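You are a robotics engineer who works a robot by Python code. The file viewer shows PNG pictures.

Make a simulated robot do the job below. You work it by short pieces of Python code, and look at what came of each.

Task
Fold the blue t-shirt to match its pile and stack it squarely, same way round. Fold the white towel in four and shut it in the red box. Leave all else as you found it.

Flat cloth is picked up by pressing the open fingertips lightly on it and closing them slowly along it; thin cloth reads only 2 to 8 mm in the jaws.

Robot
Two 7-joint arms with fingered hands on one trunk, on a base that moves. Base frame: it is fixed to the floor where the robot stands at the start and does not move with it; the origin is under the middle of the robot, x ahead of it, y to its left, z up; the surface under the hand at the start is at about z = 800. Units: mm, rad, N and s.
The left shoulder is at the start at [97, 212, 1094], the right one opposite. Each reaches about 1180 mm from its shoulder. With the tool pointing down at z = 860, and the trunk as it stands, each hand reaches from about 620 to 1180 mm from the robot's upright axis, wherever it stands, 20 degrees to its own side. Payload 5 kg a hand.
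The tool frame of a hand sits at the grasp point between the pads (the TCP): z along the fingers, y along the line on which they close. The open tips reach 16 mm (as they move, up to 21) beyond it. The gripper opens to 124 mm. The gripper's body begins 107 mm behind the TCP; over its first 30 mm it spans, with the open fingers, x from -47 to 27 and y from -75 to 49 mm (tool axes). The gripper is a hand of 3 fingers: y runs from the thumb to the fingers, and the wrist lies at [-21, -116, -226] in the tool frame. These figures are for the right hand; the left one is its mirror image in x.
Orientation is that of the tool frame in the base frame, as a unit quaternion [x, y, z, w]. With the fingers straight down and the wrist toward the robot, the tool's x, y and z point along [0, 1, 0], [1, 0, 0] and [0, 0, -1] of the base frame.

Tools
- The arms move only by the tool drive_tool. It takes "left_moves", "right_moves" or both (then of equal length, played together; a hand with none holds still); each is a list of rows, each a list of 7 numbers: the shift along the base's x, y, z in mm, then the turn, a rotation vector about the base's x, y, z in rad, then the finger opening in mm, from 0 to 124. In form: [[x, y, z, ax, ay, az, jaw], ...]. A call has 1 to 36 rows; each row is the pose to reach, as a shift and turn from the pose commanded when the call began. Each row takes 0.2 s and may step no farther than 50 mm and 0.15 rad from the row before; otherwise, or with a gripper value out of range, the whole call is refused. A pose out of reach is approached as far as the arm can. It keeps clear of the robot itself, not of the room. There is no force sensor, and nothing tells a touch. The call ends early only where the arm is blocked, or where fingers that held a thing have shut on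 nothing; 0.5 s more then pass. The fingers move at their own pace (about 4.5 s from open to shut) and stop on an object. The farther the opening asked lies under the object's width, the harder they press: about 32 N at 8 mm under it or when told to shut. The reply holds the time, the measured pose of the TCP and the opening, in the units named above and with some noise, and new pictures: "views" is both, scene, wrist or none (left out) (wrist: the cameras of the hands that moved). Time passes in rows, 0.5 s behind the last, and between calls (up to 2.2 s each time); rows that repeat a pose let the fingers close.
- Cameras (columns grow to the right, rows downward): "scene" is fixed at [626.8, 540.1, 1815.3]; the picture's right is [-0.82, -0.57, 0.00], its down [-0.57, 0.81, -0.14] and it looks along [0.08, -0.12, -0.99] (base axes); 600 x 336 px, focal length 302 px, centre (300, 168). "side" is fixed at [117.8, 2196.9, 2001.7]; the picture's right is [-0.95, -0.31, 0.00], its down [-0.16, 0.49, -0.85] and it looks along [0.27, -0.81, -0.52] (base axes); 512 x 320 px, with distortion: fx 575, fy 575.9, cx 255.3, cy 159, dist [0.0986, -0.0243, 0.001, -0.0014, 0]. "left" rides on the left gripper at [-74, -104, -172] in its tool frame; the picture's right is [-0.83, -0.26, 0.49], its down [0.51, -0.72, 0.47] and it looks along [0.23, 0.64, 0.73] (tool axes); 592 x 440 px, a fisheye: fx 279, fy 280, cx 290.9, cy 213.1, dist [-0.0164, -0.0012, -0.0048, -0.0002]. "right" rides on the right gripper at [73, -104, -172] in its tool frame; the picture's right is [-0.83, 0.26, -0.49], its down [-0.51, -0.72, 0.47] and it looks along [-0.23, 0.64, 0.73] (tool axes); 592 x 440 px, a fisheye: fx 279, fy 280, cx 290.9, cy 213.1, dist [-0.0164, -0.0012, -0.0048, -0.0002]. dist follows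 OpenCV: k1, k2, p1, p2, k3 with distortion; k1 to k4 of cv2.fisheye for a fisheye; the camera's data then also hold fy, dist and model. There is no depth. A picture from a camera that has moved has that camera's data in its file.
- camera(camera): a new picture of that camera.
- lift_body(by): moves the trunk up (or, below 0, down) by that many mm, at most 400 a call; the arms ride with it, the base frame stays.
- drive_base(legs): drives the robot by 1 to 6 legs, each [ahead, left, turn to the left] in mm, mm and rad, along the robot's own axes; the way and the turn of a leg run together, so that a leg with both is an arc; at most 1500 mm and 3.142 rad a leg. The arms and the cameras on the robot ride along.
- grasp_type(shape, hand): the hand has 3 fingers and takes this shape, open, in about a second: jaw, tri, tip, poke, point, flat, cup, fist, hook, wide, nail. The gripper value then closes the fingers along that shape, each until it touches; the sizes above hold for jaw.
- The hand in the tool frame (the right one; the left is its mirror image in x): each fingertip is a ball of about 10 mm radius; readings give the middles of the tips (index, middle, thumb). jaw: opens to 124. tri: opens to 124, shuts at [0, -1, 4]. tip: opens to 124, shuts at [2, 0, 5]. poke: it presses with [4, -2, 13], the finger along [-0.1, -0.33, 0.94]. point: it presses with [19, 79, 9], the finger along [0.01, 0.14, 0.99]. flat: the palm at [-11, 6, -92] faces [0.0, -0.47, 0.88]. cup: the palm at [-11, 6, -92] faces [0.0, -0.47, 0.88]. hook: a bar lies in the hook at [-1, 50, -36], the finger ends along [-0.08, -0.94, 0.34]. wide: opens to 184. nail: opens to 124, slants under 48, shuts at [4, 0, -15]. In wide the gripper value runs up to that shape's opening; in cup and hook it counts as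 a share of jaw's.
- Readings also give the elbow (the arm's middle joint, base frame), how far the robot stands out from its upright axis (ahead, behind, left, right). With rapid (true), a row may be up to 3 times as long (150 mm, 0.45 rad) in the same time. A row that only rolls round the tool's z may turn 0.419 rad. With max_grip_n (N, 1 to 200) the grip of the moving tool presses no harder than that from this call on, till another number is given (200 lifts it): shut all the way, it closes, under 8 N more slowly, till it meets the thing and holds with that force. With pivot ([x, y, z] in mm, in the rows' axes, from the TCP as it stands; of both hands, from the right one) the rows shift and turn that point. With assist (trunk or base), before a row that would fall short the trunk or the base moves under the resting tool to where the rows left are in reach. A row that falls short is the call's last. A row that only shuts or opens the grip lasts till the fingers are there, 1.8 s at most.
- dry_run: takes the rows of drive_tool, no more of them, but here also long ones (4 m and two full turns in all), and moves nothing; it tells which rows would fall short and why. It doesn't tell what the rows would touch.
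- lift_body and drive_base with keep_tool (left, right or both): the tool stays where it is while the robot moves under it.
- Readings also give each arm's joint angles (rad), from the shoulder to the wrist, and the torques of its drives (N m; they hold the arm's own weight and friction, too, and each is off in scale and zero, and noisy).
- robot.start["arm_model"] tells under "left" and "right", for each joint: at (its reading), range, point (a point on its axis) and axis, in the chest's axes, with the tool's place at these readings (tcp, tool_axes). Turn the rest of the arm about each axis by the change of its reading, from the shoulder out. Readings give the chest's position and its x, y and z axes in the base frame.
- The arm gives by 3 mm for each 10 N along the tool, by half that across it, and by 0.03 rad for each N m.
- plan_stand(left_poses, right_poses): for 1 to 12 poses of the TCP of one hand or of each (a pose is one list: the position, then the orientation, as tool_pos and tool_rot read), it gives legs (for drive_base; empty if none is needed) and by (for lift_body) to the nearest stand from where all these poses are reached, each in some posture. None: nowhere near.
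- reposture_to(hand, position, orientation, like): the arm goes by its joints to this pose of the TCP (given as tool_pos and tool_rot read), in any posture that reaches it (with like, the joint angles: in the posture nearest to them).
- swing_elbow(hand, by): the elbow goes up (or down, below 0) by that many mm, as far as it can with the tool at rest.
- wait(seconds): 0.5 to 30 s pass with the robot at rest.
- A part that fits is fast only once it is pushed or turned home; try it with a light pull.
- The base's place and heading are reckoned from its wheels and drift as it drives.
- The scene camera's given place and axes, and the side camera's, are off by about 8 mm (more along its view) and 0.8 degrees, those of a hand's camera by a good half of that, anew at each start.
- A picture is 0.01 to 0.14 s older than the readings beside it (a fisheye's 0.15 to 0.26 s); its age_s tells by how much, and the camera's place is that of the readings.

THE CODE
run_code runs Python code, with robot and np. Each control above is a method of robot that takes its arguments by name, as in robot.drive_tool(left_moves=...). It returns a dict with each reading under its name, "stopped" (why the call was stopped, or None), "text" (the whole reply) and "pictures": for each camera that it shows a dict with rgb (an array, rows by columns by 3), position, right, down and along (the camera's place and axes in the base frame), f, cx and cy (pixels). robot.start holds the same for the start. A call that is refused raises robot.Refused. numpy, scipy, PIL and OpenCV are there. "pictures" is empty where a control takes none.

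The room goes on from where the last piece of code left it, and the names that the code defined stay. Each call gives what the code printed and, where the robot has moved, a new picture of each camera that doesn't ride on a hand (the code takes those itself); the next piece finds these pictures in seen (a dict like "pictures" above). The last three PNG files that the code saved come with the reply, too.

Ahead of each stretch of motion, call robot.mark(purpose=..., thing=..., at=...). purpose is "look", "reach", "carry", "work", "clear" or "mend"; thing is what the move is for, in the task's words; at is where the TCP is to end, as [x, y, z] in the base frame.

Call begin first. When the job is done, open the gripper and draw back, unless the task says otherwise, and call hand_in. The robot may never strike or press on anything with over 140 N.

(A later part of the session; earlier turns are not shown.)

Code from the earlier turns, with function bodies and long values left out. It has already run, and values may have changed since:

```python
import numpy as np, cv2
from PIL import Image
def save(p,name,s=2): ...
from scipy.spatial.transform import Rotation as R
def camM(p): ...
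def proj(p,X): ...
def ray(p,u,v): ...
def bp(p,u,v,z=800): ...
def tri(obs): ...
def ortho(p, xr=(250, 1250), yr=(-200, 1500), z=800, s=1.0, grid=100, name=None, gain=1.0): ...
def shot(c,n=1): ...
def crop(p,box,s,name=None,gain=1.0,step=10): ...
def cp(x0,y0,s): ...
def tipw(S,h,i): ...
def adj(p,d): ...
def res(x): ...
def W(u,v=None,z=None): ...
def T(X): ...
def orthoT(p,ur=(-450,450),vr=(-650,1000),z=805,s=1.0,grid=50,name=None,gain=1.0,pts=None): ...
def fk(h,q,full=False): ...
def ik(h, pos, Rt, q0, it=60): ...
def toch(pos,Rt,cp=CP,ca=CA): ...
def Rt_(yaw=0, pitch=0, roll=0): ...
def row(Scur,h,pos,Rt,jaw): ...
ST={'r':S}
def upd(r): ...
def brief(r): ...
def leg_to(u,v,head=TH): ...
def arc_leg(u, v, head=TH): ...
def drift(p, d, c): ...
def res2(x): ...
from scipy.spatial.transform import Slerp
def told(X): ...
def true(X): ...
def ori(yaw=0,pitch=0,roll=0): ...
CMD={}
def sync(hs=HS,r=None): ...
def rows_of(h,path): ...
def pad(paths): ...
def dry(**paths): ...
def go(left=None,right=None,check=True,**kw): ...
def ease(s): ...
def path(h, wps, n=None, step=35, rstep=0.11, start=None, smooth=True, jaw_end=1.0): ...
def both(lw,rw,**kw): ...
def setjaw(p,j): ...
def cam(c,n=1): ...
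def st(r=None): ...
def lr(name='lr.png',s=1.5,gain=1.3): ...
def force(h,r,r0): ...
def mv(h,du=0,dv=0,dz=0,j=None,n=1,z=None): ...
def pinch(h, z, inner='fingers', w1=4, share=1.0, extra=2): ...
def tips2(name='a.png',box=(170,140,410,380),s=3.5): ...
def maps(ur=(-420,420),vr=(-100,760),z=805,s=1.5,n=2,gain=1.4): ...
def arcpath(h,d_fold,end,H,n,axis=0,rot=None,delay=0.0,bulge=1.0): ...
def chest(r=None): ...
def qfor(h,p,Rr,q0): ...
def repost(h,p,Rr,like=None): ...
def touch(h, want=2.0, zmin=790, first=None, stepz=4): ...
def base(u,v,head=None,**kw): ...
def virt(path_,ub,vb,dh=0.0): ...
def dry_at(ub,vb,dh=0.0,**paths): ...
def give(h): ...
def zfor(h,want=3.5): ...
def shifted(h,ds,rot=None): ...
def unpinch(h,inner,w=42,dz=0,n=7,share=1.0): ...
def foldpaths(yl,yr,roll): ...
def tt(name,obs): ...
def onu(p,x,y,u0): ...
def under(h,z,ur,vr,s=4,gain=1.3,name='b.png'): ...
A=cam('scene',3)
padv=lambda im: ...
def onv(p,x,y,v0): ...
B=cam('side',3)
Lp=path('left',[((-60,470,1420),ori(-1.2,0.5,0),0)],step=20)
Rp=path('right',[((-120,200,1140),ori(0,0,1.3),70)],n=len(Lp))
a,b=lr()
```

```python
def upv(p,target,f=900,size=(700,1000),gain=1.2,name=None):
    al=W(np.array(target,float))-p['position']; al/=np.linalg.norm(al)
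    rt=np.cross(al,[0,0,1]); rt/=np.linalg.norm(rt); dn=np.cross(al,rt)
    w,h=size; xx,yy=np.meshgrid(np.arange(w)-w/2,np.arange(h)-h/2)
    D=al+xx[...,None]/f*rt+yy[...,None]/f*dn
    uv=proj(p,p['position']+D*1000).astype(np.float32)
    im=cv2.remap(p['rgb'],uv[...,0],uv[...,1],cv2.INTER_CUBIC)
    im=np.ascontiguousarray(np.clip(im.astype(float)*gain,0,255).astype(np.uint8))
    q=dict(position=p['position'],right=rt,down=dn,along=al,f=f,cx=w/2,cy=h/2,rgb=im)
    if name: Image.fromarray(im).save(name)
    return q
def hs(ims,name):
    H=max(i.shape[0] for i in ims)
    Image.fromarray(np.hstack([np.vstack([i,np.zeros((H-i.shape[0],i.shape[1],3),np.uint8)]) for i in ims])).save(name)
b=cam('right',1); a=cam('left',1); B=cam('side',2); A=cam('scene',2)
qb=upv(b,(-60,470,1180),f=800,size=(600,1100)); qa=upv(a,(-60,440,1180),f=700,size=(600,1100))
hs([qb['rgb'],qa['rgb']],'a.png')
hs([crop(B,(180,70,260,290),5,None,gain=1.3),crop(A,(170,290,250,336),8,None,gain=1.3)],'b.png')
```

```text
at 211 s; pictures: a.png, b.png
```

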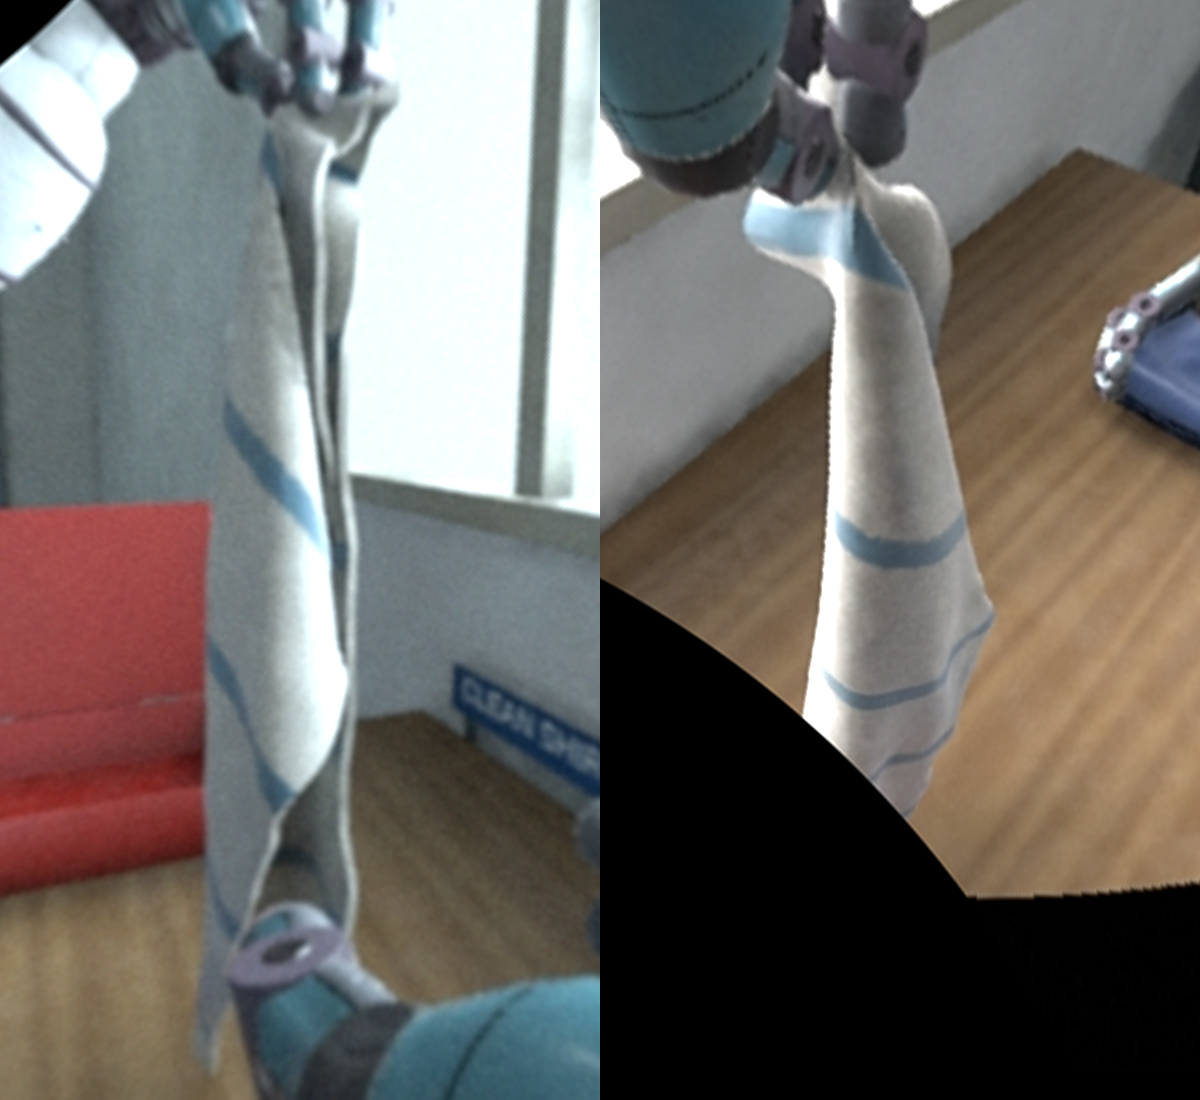

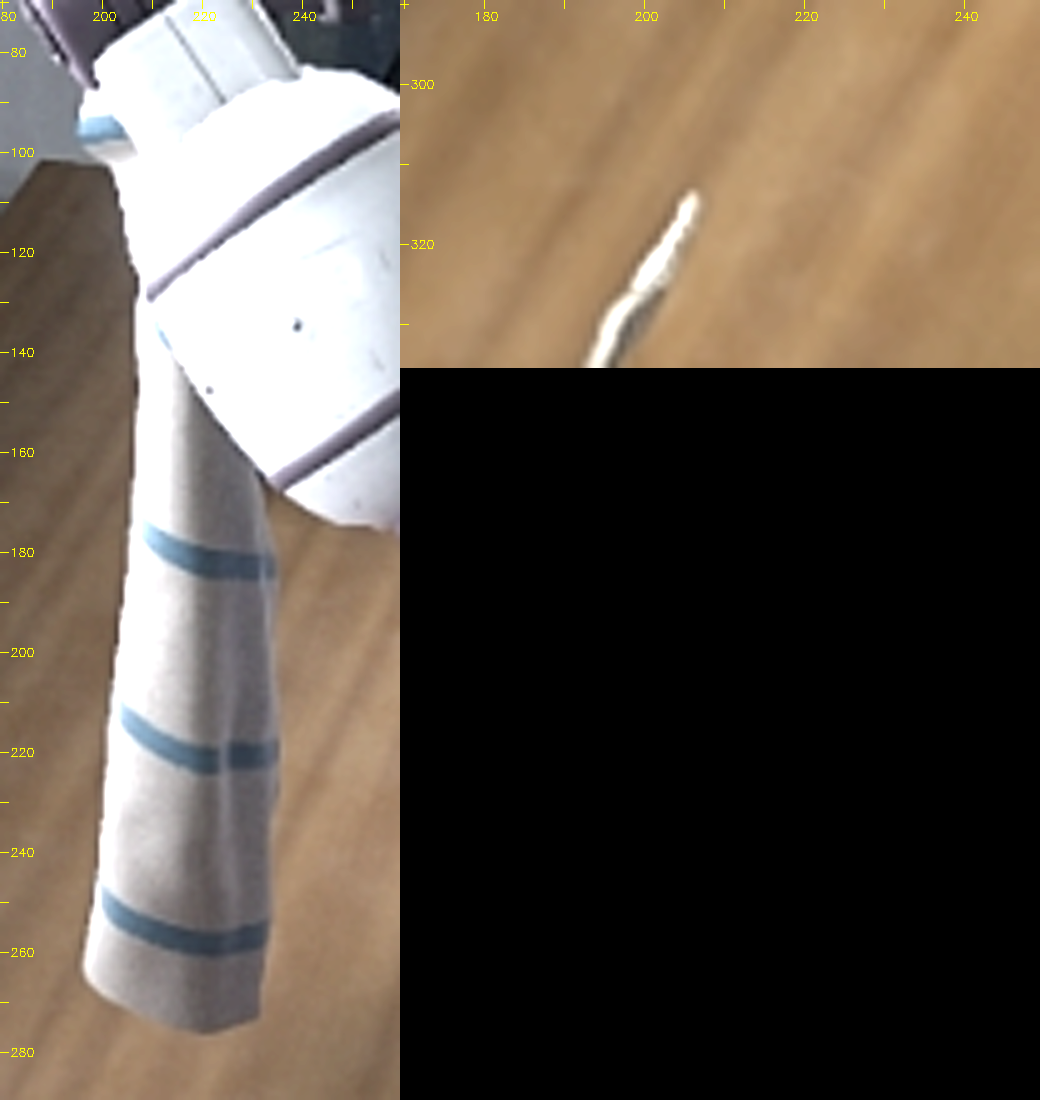

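```python
def onz(p,x,y,z0): return T(bp(p,x,y,z0)).round(0)
for z in (900,925,950,1000,1100): print(z,onz(A,206,313,z),onz(A,193,335,z))
for xy in [(350,540),(352,700),(355,880),(347,925),(345,670),(210,1070)]:
    print(xy,[onv(qb,*xy,v0).tolist() for v0 in (400,430,460)])
tt('kink',[(qb,345,670),(qa,392,606)])
Bk,bk,Ak=B,b,A
```

```text
900 [-30. 432. 900.] [-28. 500. 900.]
925 [-32. 421. 925.] [-31. 487. 925.]
950 [-35. 410. 950.] [-33. 475. 950.]
1000 [ -40.  389. 1000.] [ -39.  450. 1000.]
1100 [ -51.  347. 1100.] [ -49.  400. 1100.]
(350, 540) [[-61.0, 400.0, 1196.0], [-47.0, 430.0, 1191.0], [-34.0, 460.0, 1186.0]]
(352, 700) [[-59.0, 400.0, 1115.0], [-45.0, 430.0, 1103.0], [-31.0, 460.0, 1091.0]]
(355, 880) [[-56.0, 400.0, 1017.0], [-42.0, 430.0, 996.0], [-28.0, 460.0, 975.0]]
(347, 925) [[-60.0, 400.0, 992.0], [-47.0, 430.0, 969.0], [-33.0, 460.0, 946.0]]
(345, 670) [[-63.0, 400.0, 1131.0], [-49.0, 430.0, 1121.0], [-36.0, 460.0, 1110.0]]
(210, 1070) [[-135.0, 400.0, 930.0], [-128.0, 430.0, 902.0], [-121.0, 460.0, 874.0]]
kink [ -87.  399. 1126.] [23.6 23.6]
at 211 s; pictures: none, as the robot has not moved
```

```python
robot.mark(purpose='reach',thing='white towel',at=W(-32,440,945).tolist())
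Rg=ori(0,0,1.4)
Rp=path('right',[((-50,260,990),Rg,62),((-33,335,955),Rg,60)],step=30)
print(dry(right=Rp+path('right',[((-32,445,940),Rg,60)],start=Rp[-1])))
go(right=Rp); st()
b=cam('right',1); A=cam('scene',1); B=cam('side',1)
qb=upv(b,(-50,440,960),f=800,size=(800,900))
hs([qb['rgb'],crop(A,(170,250,260,336),8,None,gain=1.3)],'a.png')
```

```text
True
t 214.9 
  left at [ -59.9  470.7 1419.9] cmd [ -60.  470. 1420.] w 0.0 tq [42.74, -4.19, 13.17, 1.69, 1.02, 1.54, 0.34] tips [[-10.0, 9.6, 4.5], [15.0, 8.0, 3.7], [5.2, -2.3, 0.5]]
  right at [-33.  334.6 955.3] cmd [-33. 335. 955.] w 61.2 tq [37.59, 6.58, 20.59, 4.36, 0.2, 1.54, -0.22] tips [[7.6, 39.8, 5.3], [-14.9, 39.1, 4.4], [-0.3, -41.9, 4.8]]
at 215 s; pictures: scene, side, a.png
```

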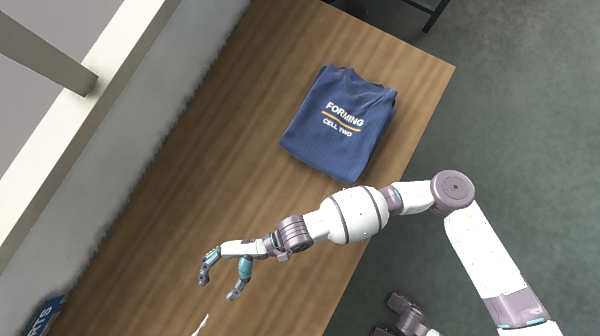

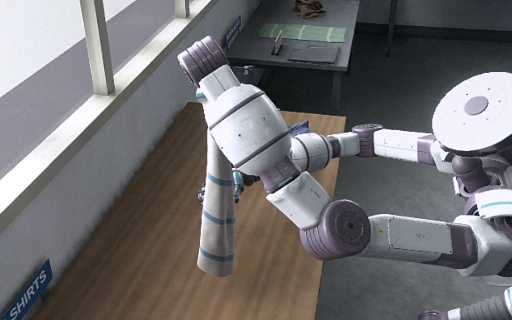

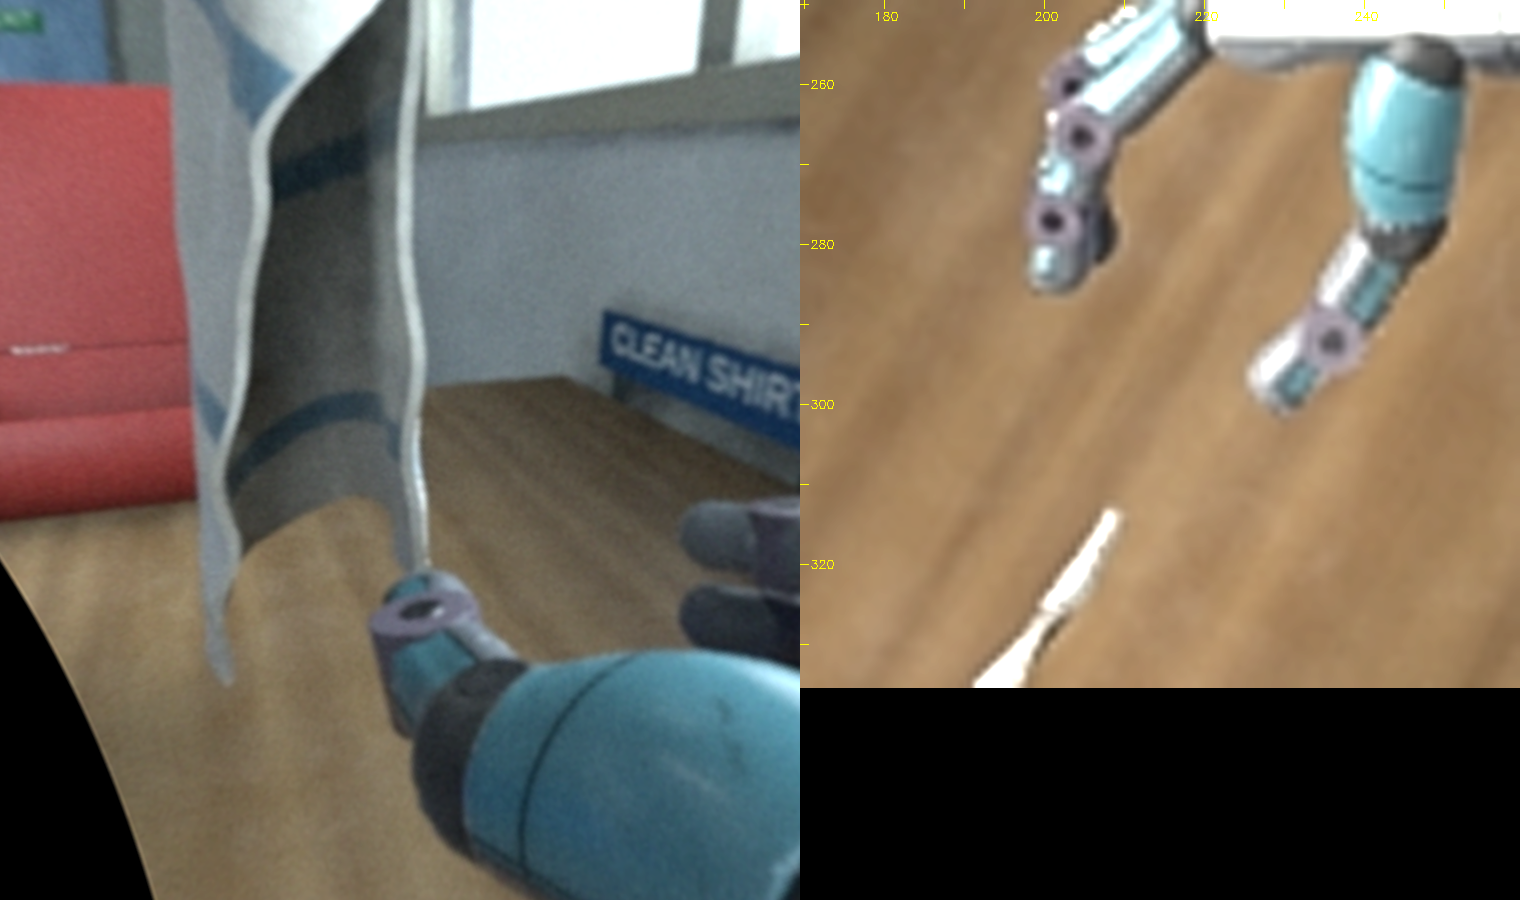

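```python
for y in (570,590,610): tt('C4 %d'%y,[(qb,424,y),(A,208.7,313.3)])
tt('stripe end',[(qb,410,455),(A,201.5,325.5)])
for xy in [(420,560),(412,455),(418,360),(228,685),(225,450),(350,497)]:
    print(xy,[onv(qb,*xy,v0).tolist() for v0 in (400,420,440,480,540)])
r=ST['r']
for i in range(3):
    t=true(tipw(r,'right',i)); print(T(t).round(0),proj(A,t).round(1),proj(qb,t).round(0))
A2=cam('scene',1); b2=cam('right',1); qb2=upv(b2,(-50,440,960),f=800,size=(800,900))
hs([qb2['rgb'],crop(A2,(170,250,260,336),8,None,gain=1.3)],'a.png')
```

```text
C4 570 [-42. 423. 918.] [3.9 3.9]
C4 590 [-41. 427. 907.] [3.6 3.6]
C4 610 [-39. 432. 896.] [3.3 3.3]
stripe end [-43. 441. 957.] [2.2 2.2]
(420, 560) [[-56.0, 400.0, 936.0], [-49.0, 420.0, 925.0], [-42.0, 440.0, 914.0], [-28.0, 480.0, 892.0], [-7.0, 540.0, 860.0]]
(412, 455) [[-59.0, 400.0, 973.0], [-52.0, 420.0, 965.0], [-45.0, 440.0, 958.0], [-32.0, 480.0, 942.0], [-12.0, 540.0, 920.0]]
(418, 360) [[-57.0, 400.0, 1003.0], [-50.0, 420.0, 998.0], [-43.0, 440.0, 993.0], [-30.0, 480.0, 983.0], [-9.0, 540.0, 969.0]]
(228, 685) [[-120.0, 400.0, 901.0], [-119.0, 420.0, 887.0], [-118.0, 440.0, 873.0], [-116.0, 480.0, 845.0], [-113.0, 540.0, 803.0]]
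(225, 450) [[-115.0, 400.0, 980.0], [-114.0, 420.0, 973.0], [-112.0, 440.0, 967.0], [-109.0, 480.0, 953.0], [-105.0, 540.0, 932.0]]
(350, 497) [[-79.0, 400.0, 961.0], [-74.0, 420.0, 952.0], [-69.0, 440.0, 944.0], [-59.0, 480.0, 927.0], [-45.0, 540.0, 901.0]]
[  7. 341. 962.] [204.7 282.8] [707. 537.]
[  6. 336. 940.] [208.3 279.4] [706. 617.]
[-75. 339. 954.] [231.9 296.7] [426. 613.]
at 215 s; pictures: a.png
```

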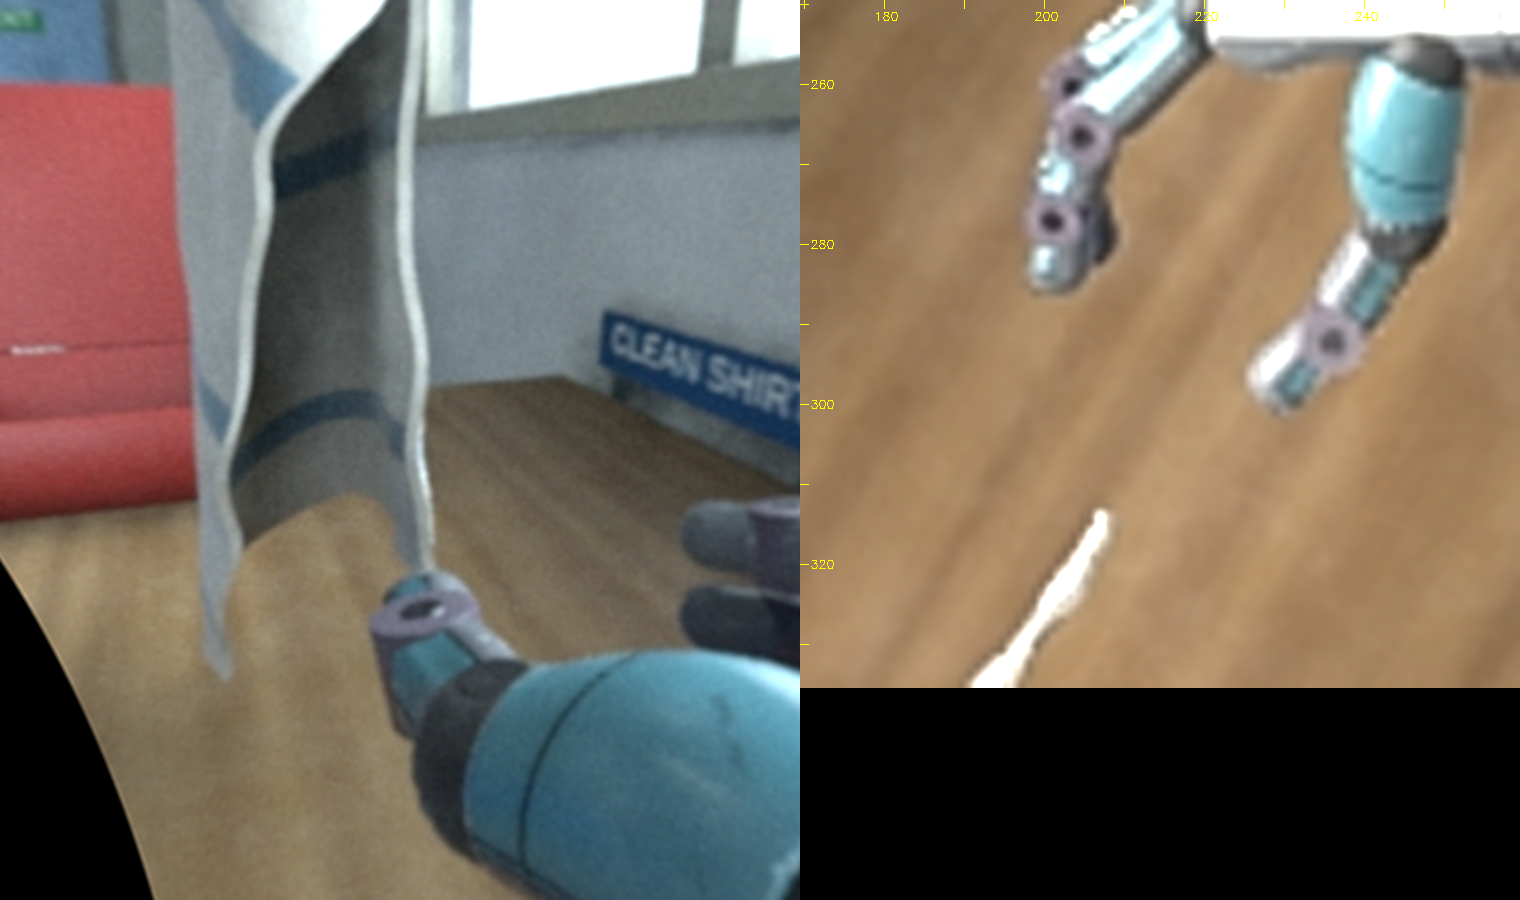

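```python
Rg=ori(0,0,1.3)
go(right=path('right',[((-44,390,940),Rg,50),((-45,445,926),Rg,40)],step=22)); st()
b=cam('right',1); A=cam('scene',1)
qb=upv(b,(-50,450,940),f=800,size=(800,700))
hs([qb['rgb'],crop(A,(160,260,250,336),8,None,gain=1.3)],'a.png')
```

```text
t 217.3 
  left at [ -59.7  470.8 1419.7] cmd [ -60.  470. 1420.] w 0.0 tq [42.01, -4.42, 13.13, 1.91, 1.03, 1.36, 0.18] tips [[-10.0, 9.6, 4.5], [15.0, 8.0, 3.7], [5.2, -2.3, 0.5]]
  right at [-44.9 445.3 926.6] cmd [-45. 445. 926.] w 39.9 tq [38.92, 3.99, 20.07, 5.84, -0.23, 1.65, -0.1] tips [[8.2, 28.5, 5.7], [-15.5, 29.9, 4.7], [0.1, -30.2, 3.4]]
at 217 s; pictures: scene, side, a.png
```

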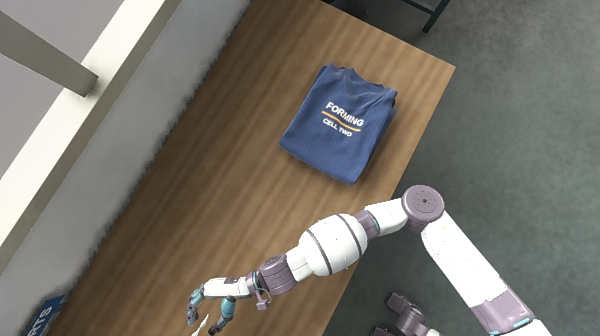

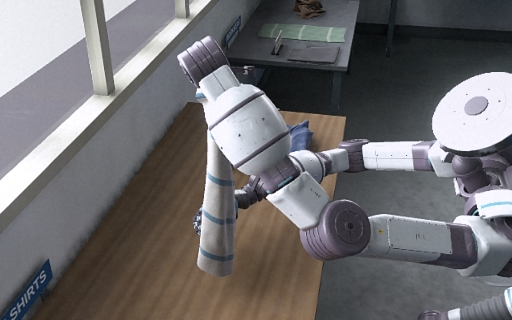

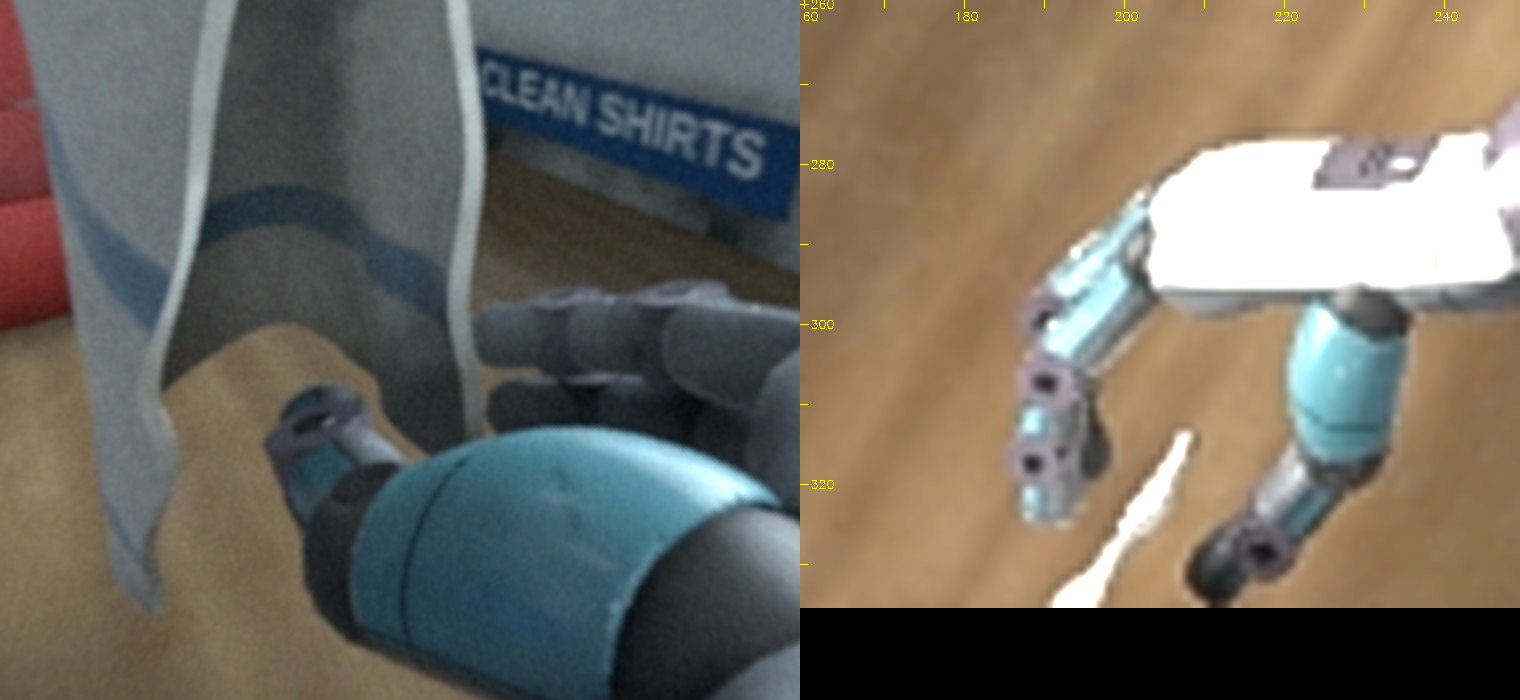

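```python
p=CMD['right'][0]
go(right=[(p+np.array([0,-2,3.])*min(1,(k+1)/3),Rg,j) for k,j in enumerate([32,24,16,0,0,0,0,0])],check=False); st()
b=cam('right',1); A=cam('scene',1)
qb=upv(b,(-50,450,940),f=800,size=(800,700))
hs([qb['rgb'],crop(A,(160,260,250,336),8,None,gain=1.3)],'a.png')
```

```text
t 220.8 
  left at [ -59.9  470.7 1419.9] cmd [ -60.  470. 1420.] w 0.0 tq [42.13, -3.83, 13.22, 2.02, 0.88, 1.52, 0.45] tips [[-10.0, 9.6, 4.5], [15.0, 8.0, 3.7], [5.2, -2.3, 0.5]]
  right at [-45.  443.5 929.1] cmd [-45. 443. 929.] w 0.0 tq [39.39, 3.06, 19.84, 5.86, -0.14, 1.72, -0.11] tips [[7.5, 7.4, 4.6], [-14.2, 4.3, 5.6], [1.1, -10.4, 4.1]]
at 221 s; pictures: scene, side, a.png
```

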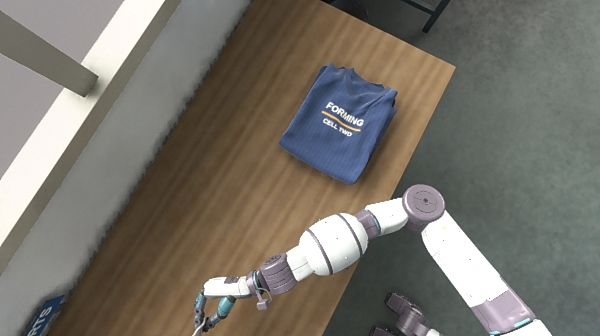

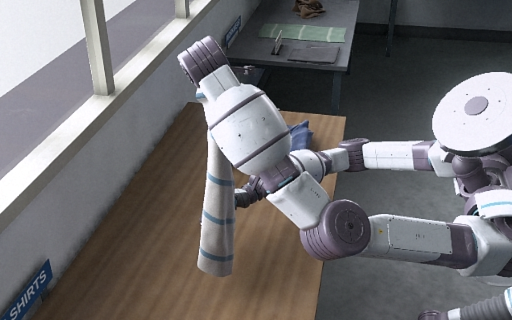

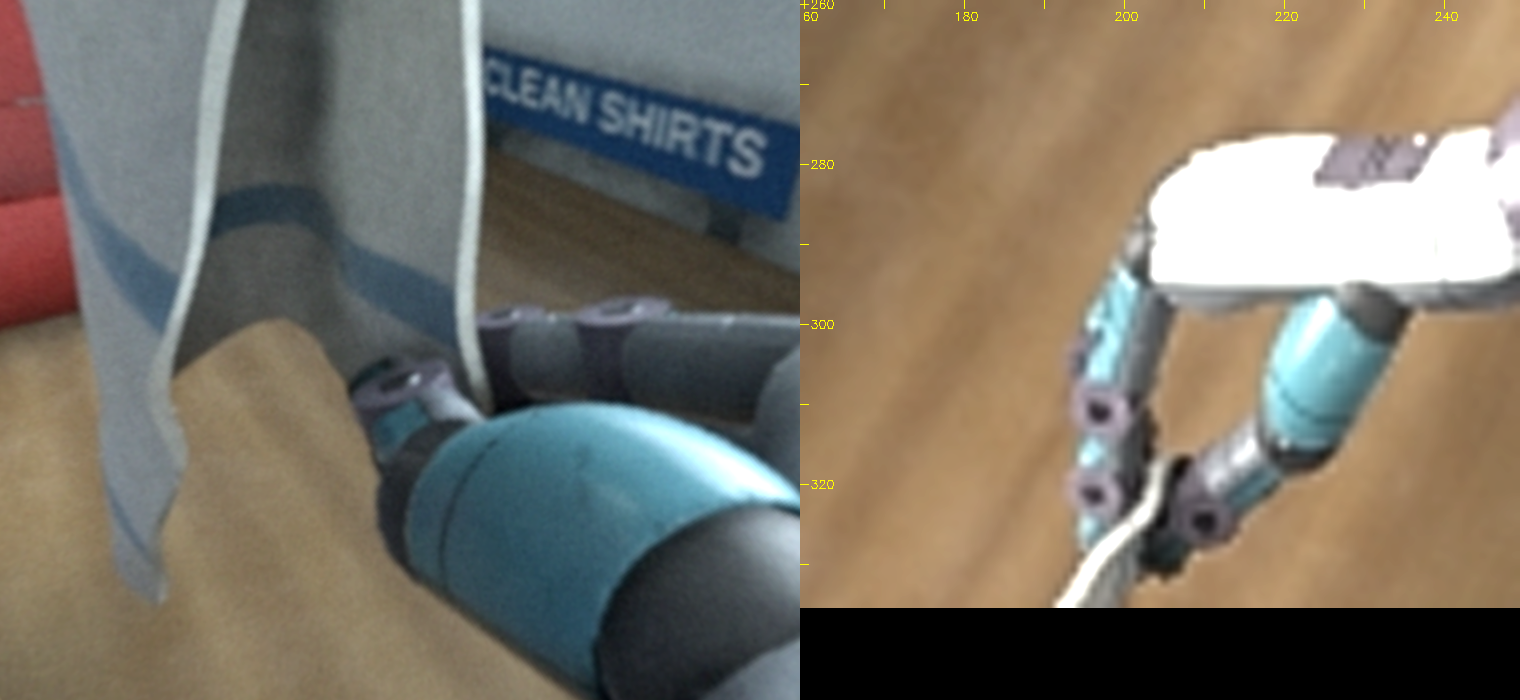

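```python
pl,Rl,_=CMD['left']; pr,Rr0,_=CMD['right']
c0=(pl+pr)/2; d0=(pl-pr)/2; h0=np.linalg.norm(d0); a0_=np.arctan2(d0[1],d0[2])
c1=np.array([70,335,1230.]); n=18
sl=Slerp([0,1],R.concatenate([Rl,ori(-1.1,0.4,0)])); sr=Slerp([0,1],R.concatenate([Rr0,ori(0,0.15,0.15)]))
Lp=[];Rp=[]
for k in range(1,n+1):
    s=0.45*k/n+0.55*ease(k/n); an=a0_+(np.pi/2-a0_)*s
    hl=h0+(232-h0)*min(1,s*3)-8*np.sin(np.pi*s)
    d=np.array([d0[0]*(1-s),hl*np.sin(an),hl*np.cos(an)]); c=c0+(c1-c0)*s
    Lp.append((c+d+[0,0,4*s],sl(s),0)); Rp.append((c-d-[0,0,4*s],sr(s),0))
print(np.round([np.linalg.norm(l[0]-r_[0]) for l,r_ in zip(Lp,Rp)]))
robot.mark(purpose='work',thing='white towel',at=W(Rp[-1][0]).tolist())
go(left=Lp,right=Rp); st(); print(ST['r']['left_joint angles'],ST['r']['right_joint angles'])
a,b=lr()
```

```text
[488. 484. 478. 471. 464. 457. 452. 451. 451. 451. 452. 454. 456. 458.
 460. 461. 463. 464.]
t 225.2 
  left at [  70.1  567.6 1234. ] cmd [  70.  567. 1234.] w 0.0 tq [46.3, -2.55, 11.19, 4.97, 1.07, 1.01, 0.24] tips [[-10.0, 9.6, 4.5], [15.0, 8.0, 3.7], [5.2, -2.3, 0.5]]
  right at [  70.   103.5 1226.1] cmd [  70.  103. 1226.] w 0.0 tq [42.31, -4.03, 17.41, -2.17, -0.6, 1.3, 0.1] tips [[7.5, 7.4, 4.6], [-14.2, 4.3, 5.6], [1.0, -9.5, 3.9]]
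[2.368, 0.517, -1.009, 0.709, 1.977, -1.414, -0.827] [2.499, 0.665, -1.339, 1.204, 1.325, -1.311, 0.623]
at 226 s; pictures: scene, side, lr.png
```

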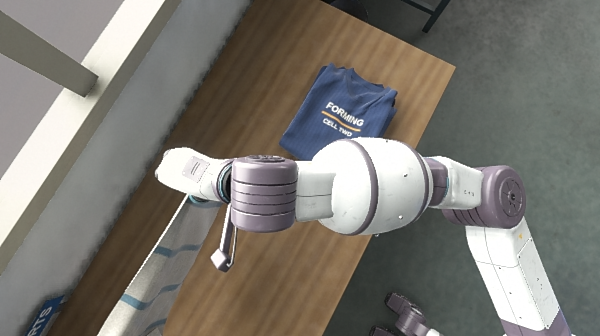

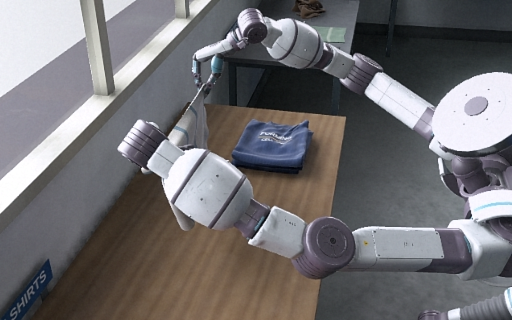

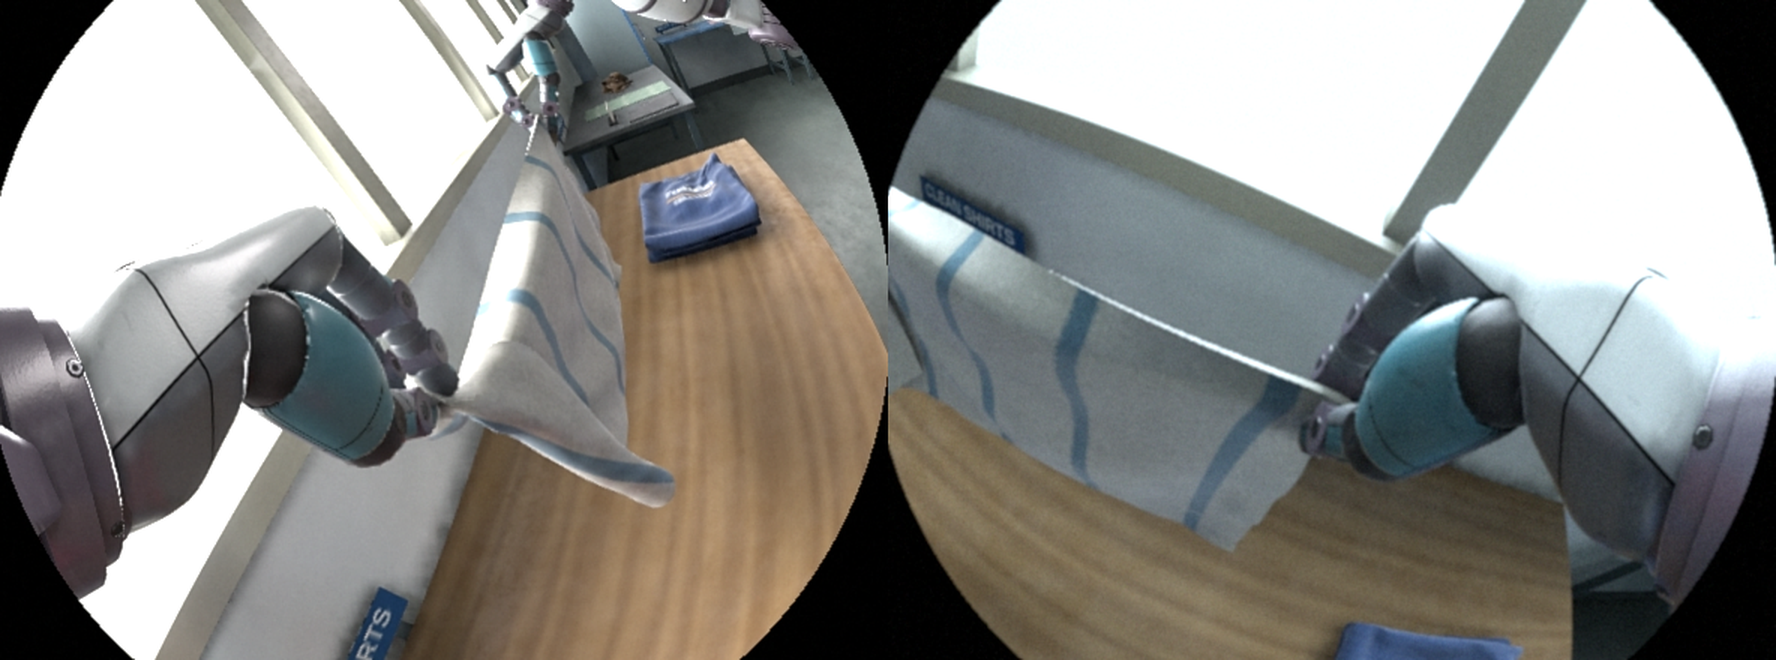

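```python
b=cam('right',1); a=cam('left',1); B=cam('side',2); A=cam('scene',2)
qb=upv(b,(60,380,1080),f=600,size=(900,900)); qa=upv(a,(50,470,1080),f=450,size=(800,900))
hs([qb['rgb'],qa['rgb']],'a.png')
hs([crop(B,(130,70,240,250),5,None,gain=1.3),crop(A,(80,180,240,336),5.5,None,gain=1.3)],'b.png')
```

```text
at 227 s; pictures: a.png, b.png
```

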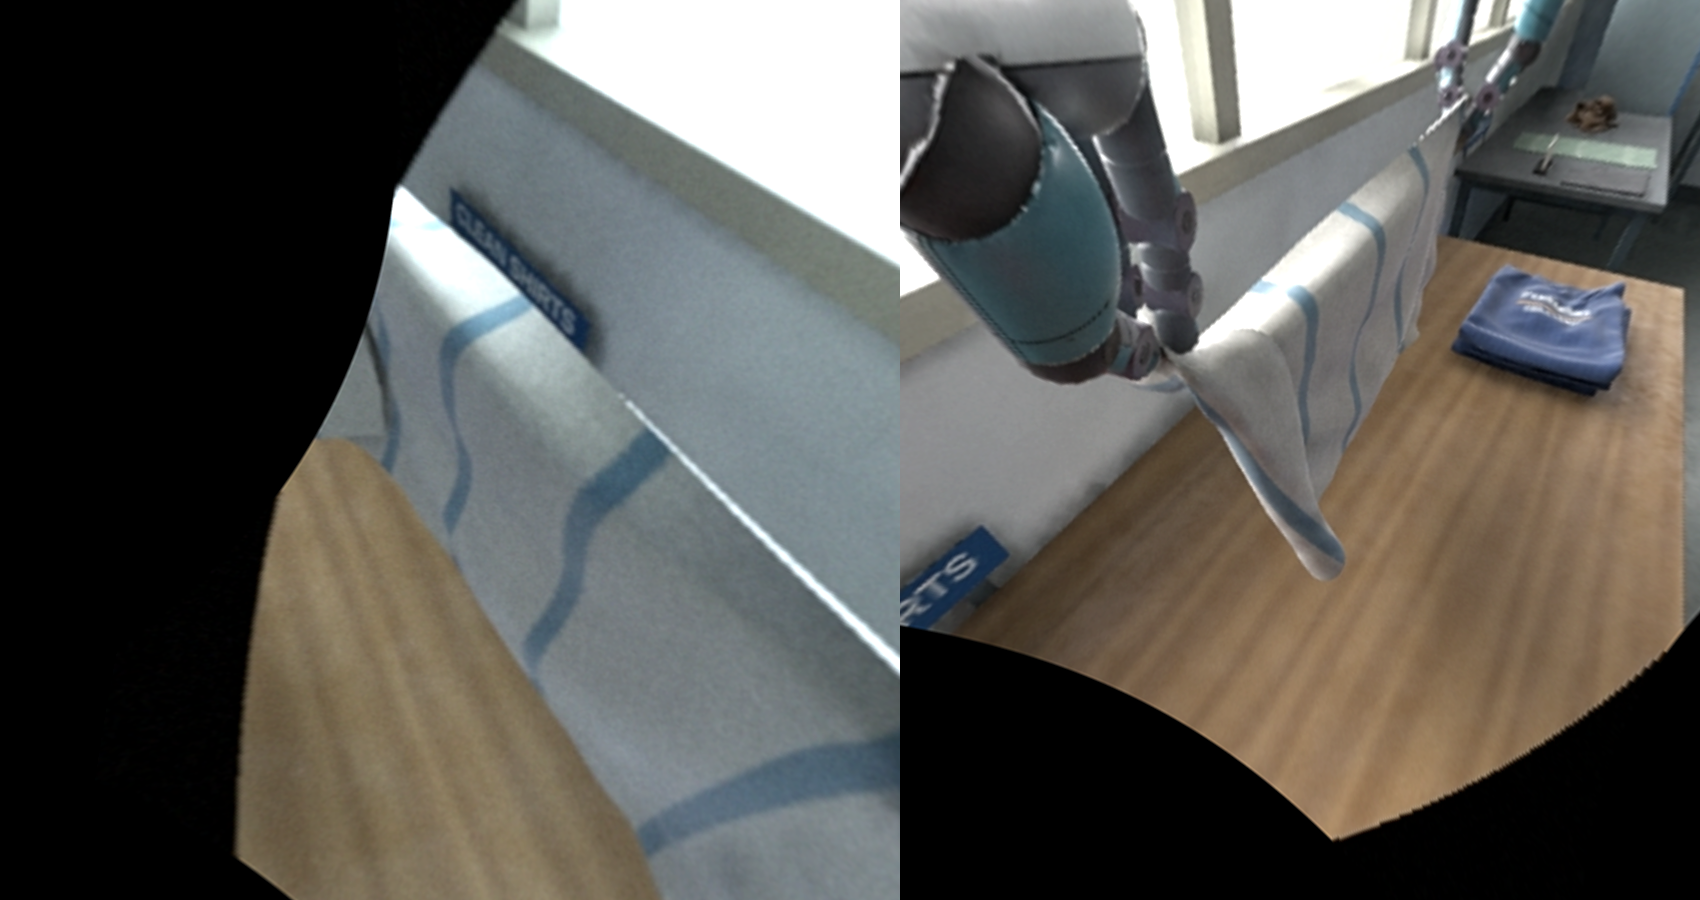

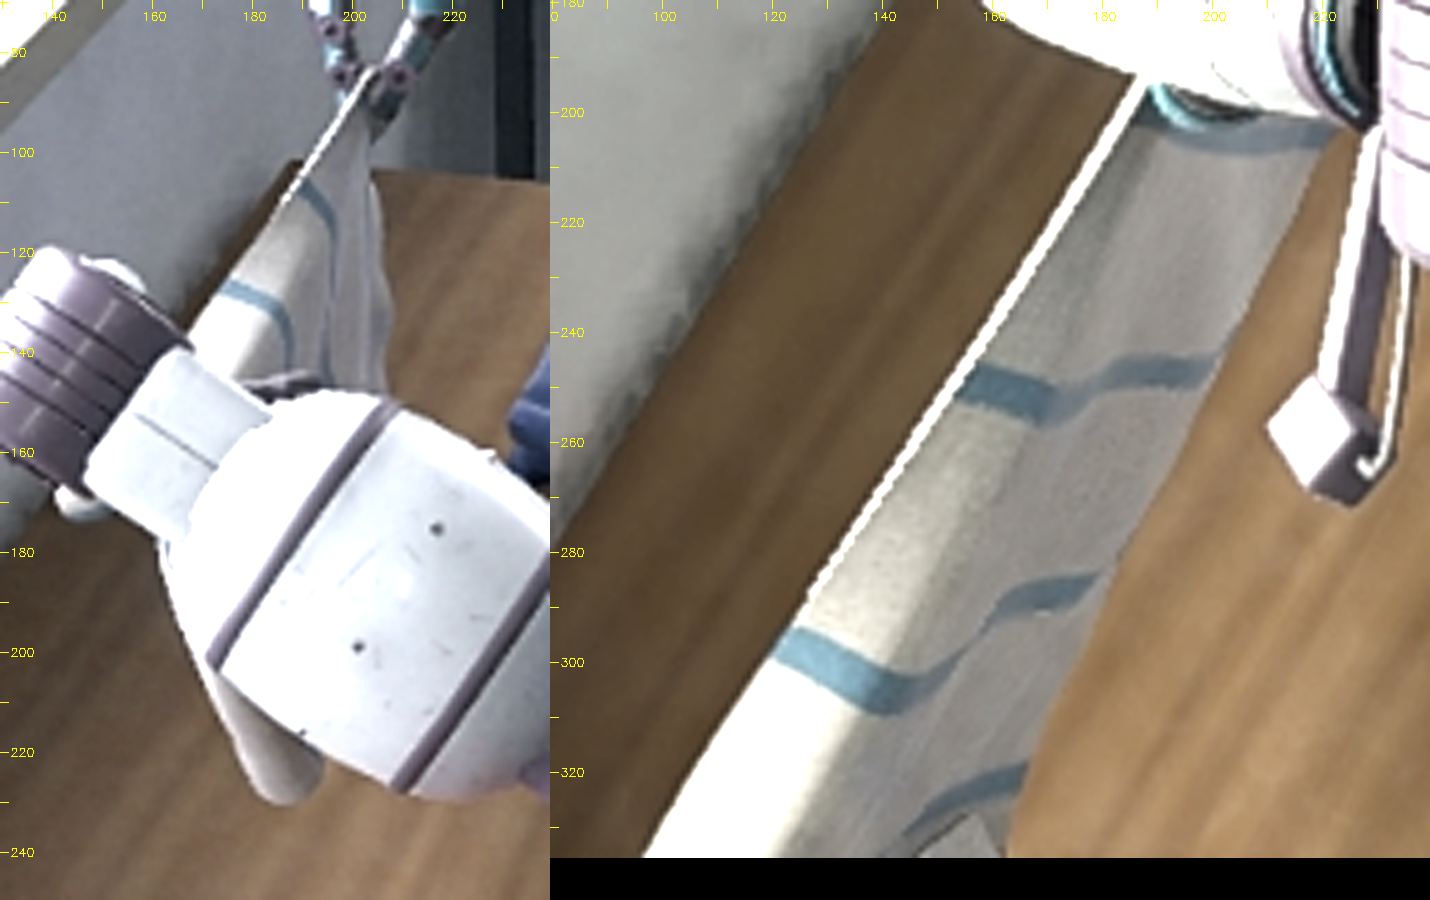

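```python
r=ST['r']; print(r["left joints allow a turn about the tool's z of"]); print([ (j['range']) for j in robot.start['arm_model']['left']['joints']] if 'joints' in robot.start['arm_model']['left'] else robot.start['arm_model']['left'].keys())
for u_ in (70,0,-60):
  for yw,pt,rl in [(-2.1,0.2,0),(-2.4,0.0,0),(-2.4,0,0.3),(-2.4,0,-0.3),(-2.6,-0.3,0)]:
    P=both([((u_,569,1200),ori(yw,pt,rl),0)],[((u_,101,1192),ori(0,0.1,0.15),0)])
    rr=robot.dry_run(**{h+'_moves':rows_of(h,p) for h,p in P.items()})
    print(u_,yw,pt,rl,len(P['left']),[l[:150] for l in rr['text'].split('\n') if 'fingertips' not in l])
```

```text
[0.175, -2.793]
dict_keys(['at', 'range', 'point', 'axis', 'slides', 'tcp', 'tool_axes'])
70 -2.1 0.2 0 12 ['left hand would fall short: row 4, 5, 6, 7, 8, 9, 10, 11, 12 (row 4: the arm is stretched; short by 3.0 mm and 0.087 rad; no clear posture reaches the']
70 -2.4 0.0 0 16 ['left hand would fall short: row 4, 5, 6, 7, 8, 9, 10, 11, 12, 13, 14, 15, 16 (row 4: the arm is stretched; short by 2.0 mm and 0.052 rad; no clear pos']
70 -2.4 0 0.3 16 ['left hand would fall short: row 6, 7, 8, 9, 10, 11, 12, 13, 14, 15, 16 (row 6: the arm is stretched; short by 4.0 mm and 0.14 rad; no clear posture re']
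70 -2.4 0 -0.3 17 ['left hand would fall short: row 4, 5, 6, 7, 8, 9, 10, 11, 12, 13, 14, 15, 16, 17 (row 4: the arm is stretched; short by 3.0 mm and 0.087 rad; no clear']
70 -2.6 -0.3 0 19 ['left hand would fall short: row 5, 6, 7, 8, 9, 10, 11, 12, 13, 14, 15, 16, 17, 18, 19 (row 5: the arm is stretched; short by 2.0 mm and 0.087 rad; no ']
0 -2.1 0.2 0 12 ['left hand would fall short: row 5, 6, 7, 8, 9, 10, 11, 12 (row 5: the arm is stretched; short by 3.0 mm and 0.052 rad; no clear posture reaches the la']
0 -2.4 0.0 0 16 ['left hand would fall short: row 6, 7, 8, 9, 10, 11, 12, 13, 14, 15, 16 (row 6: the arm is stretched; short by 6.0 mm and 0.122 rad; no clear posture r']
0 -2.4 0 0.3 16 ['left hand would fall short: row 9, 10, 11, 12, 13, 14, 15, 16 (row 9: the arm is stretched; short by 4.0 mm and 0.105 rad; the last pose is in reach w']
0 -2.4 0 -0.3 17 ['left hand would fall short: row 5, 6, 7, 8, 9, 10, 11, 12, 13, 14, 15, 16, 17 (row 5: the arm is stretched; short by 4.0 mm and 0.122 rad; no clear po']
0 -2.6 -0.3 0 19 ['left hand would fall short: row 7, 8, 9, 10, 11, 12, 13, 14, 15, 16, 17, 18, 19 (row 7: the arm is stretched; short by 5.0 mm and 0.14 rad; the last p']
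-60 -2.1 0.2 0 12 ['left hand would fall short: row 12 (row 12: joint 5, 6 at its end (1 is at the shoulder); short by 7.0 mm and 0.087 rad; the last pose is in reach wit']
-60 -2.4 0.0 0 16 ['left hand would fall short: row 9, 10, 11, 12, 13, 14, 15, 16 (row 9: joint 6 at its end (1 is at the shoulder); short by 7.0 mm and 0.105 rad; the la']
-60 -2.4 0 0.3 16 ['every row is in reach']
-60 -2.4 0 -0.3 17 ['left hand would fall short: row 6, 7, 8, 9, 10, 11, 12, 13, 14, 15, 16, 17 (row 6: the arm is stretched; short by 9.0 mm and 0.105 rad; no clear postu']
-60 -2.6 -0.3 0 19 ['every row is in reach']
at 227 s; pictures: scene, side
```

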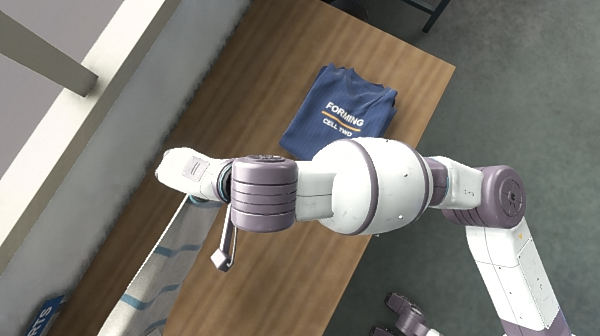

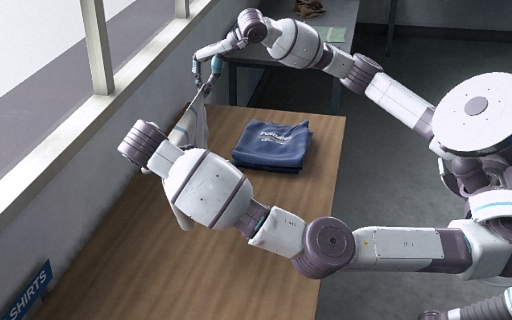

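```python
P=both([((-20,568,1215),ori(-1.55,0.25,0.15),0),((-90,572,1195),ori(-2.4,-0.05,0.25),0)],[((-20,101,1207),ori(0,0.1,0.15),0),((-90,100,1187),ori(0,0.05,0.1),0)],rstep=0.12)
print(len(P['left']))
robot.mark(purpose='work',thing='white towel',at=W(-90,572,1195).tolist())
go(**P); st(); print(ST['r']['left_joint angles'])
a,b=lr()
```

```text
14
t 230.7 
  left at [ -90.7  572.8 1195. ] cmd [ -90.  572. 1195.] w 0.0 tq [41.83, -1.05, 13.74, 0.21, 0.26, -0.15, 0.43] tips [[-10.5, 10.9, 4.9], [14.6, 6.2, 3.3], [3.8, -1.7, 0.3]]
  right at [ -90.6  100.6 1186.7] cmd [ -90.  100. 1187.] w 0.0 tq [34.12, -4.52, 18.36, -6.13, -1.15, 0.32, -0.11] tips [[7.5, 7.4, 4.6], [-14.2, 4.3, 5.6], [1.0, -9.5, 3.9]]
[2.471, 0.586, -1.288, 0.972, 2.239, -2.011, -1.752]
at 231 s; pictures: scene, side, lr.png
```

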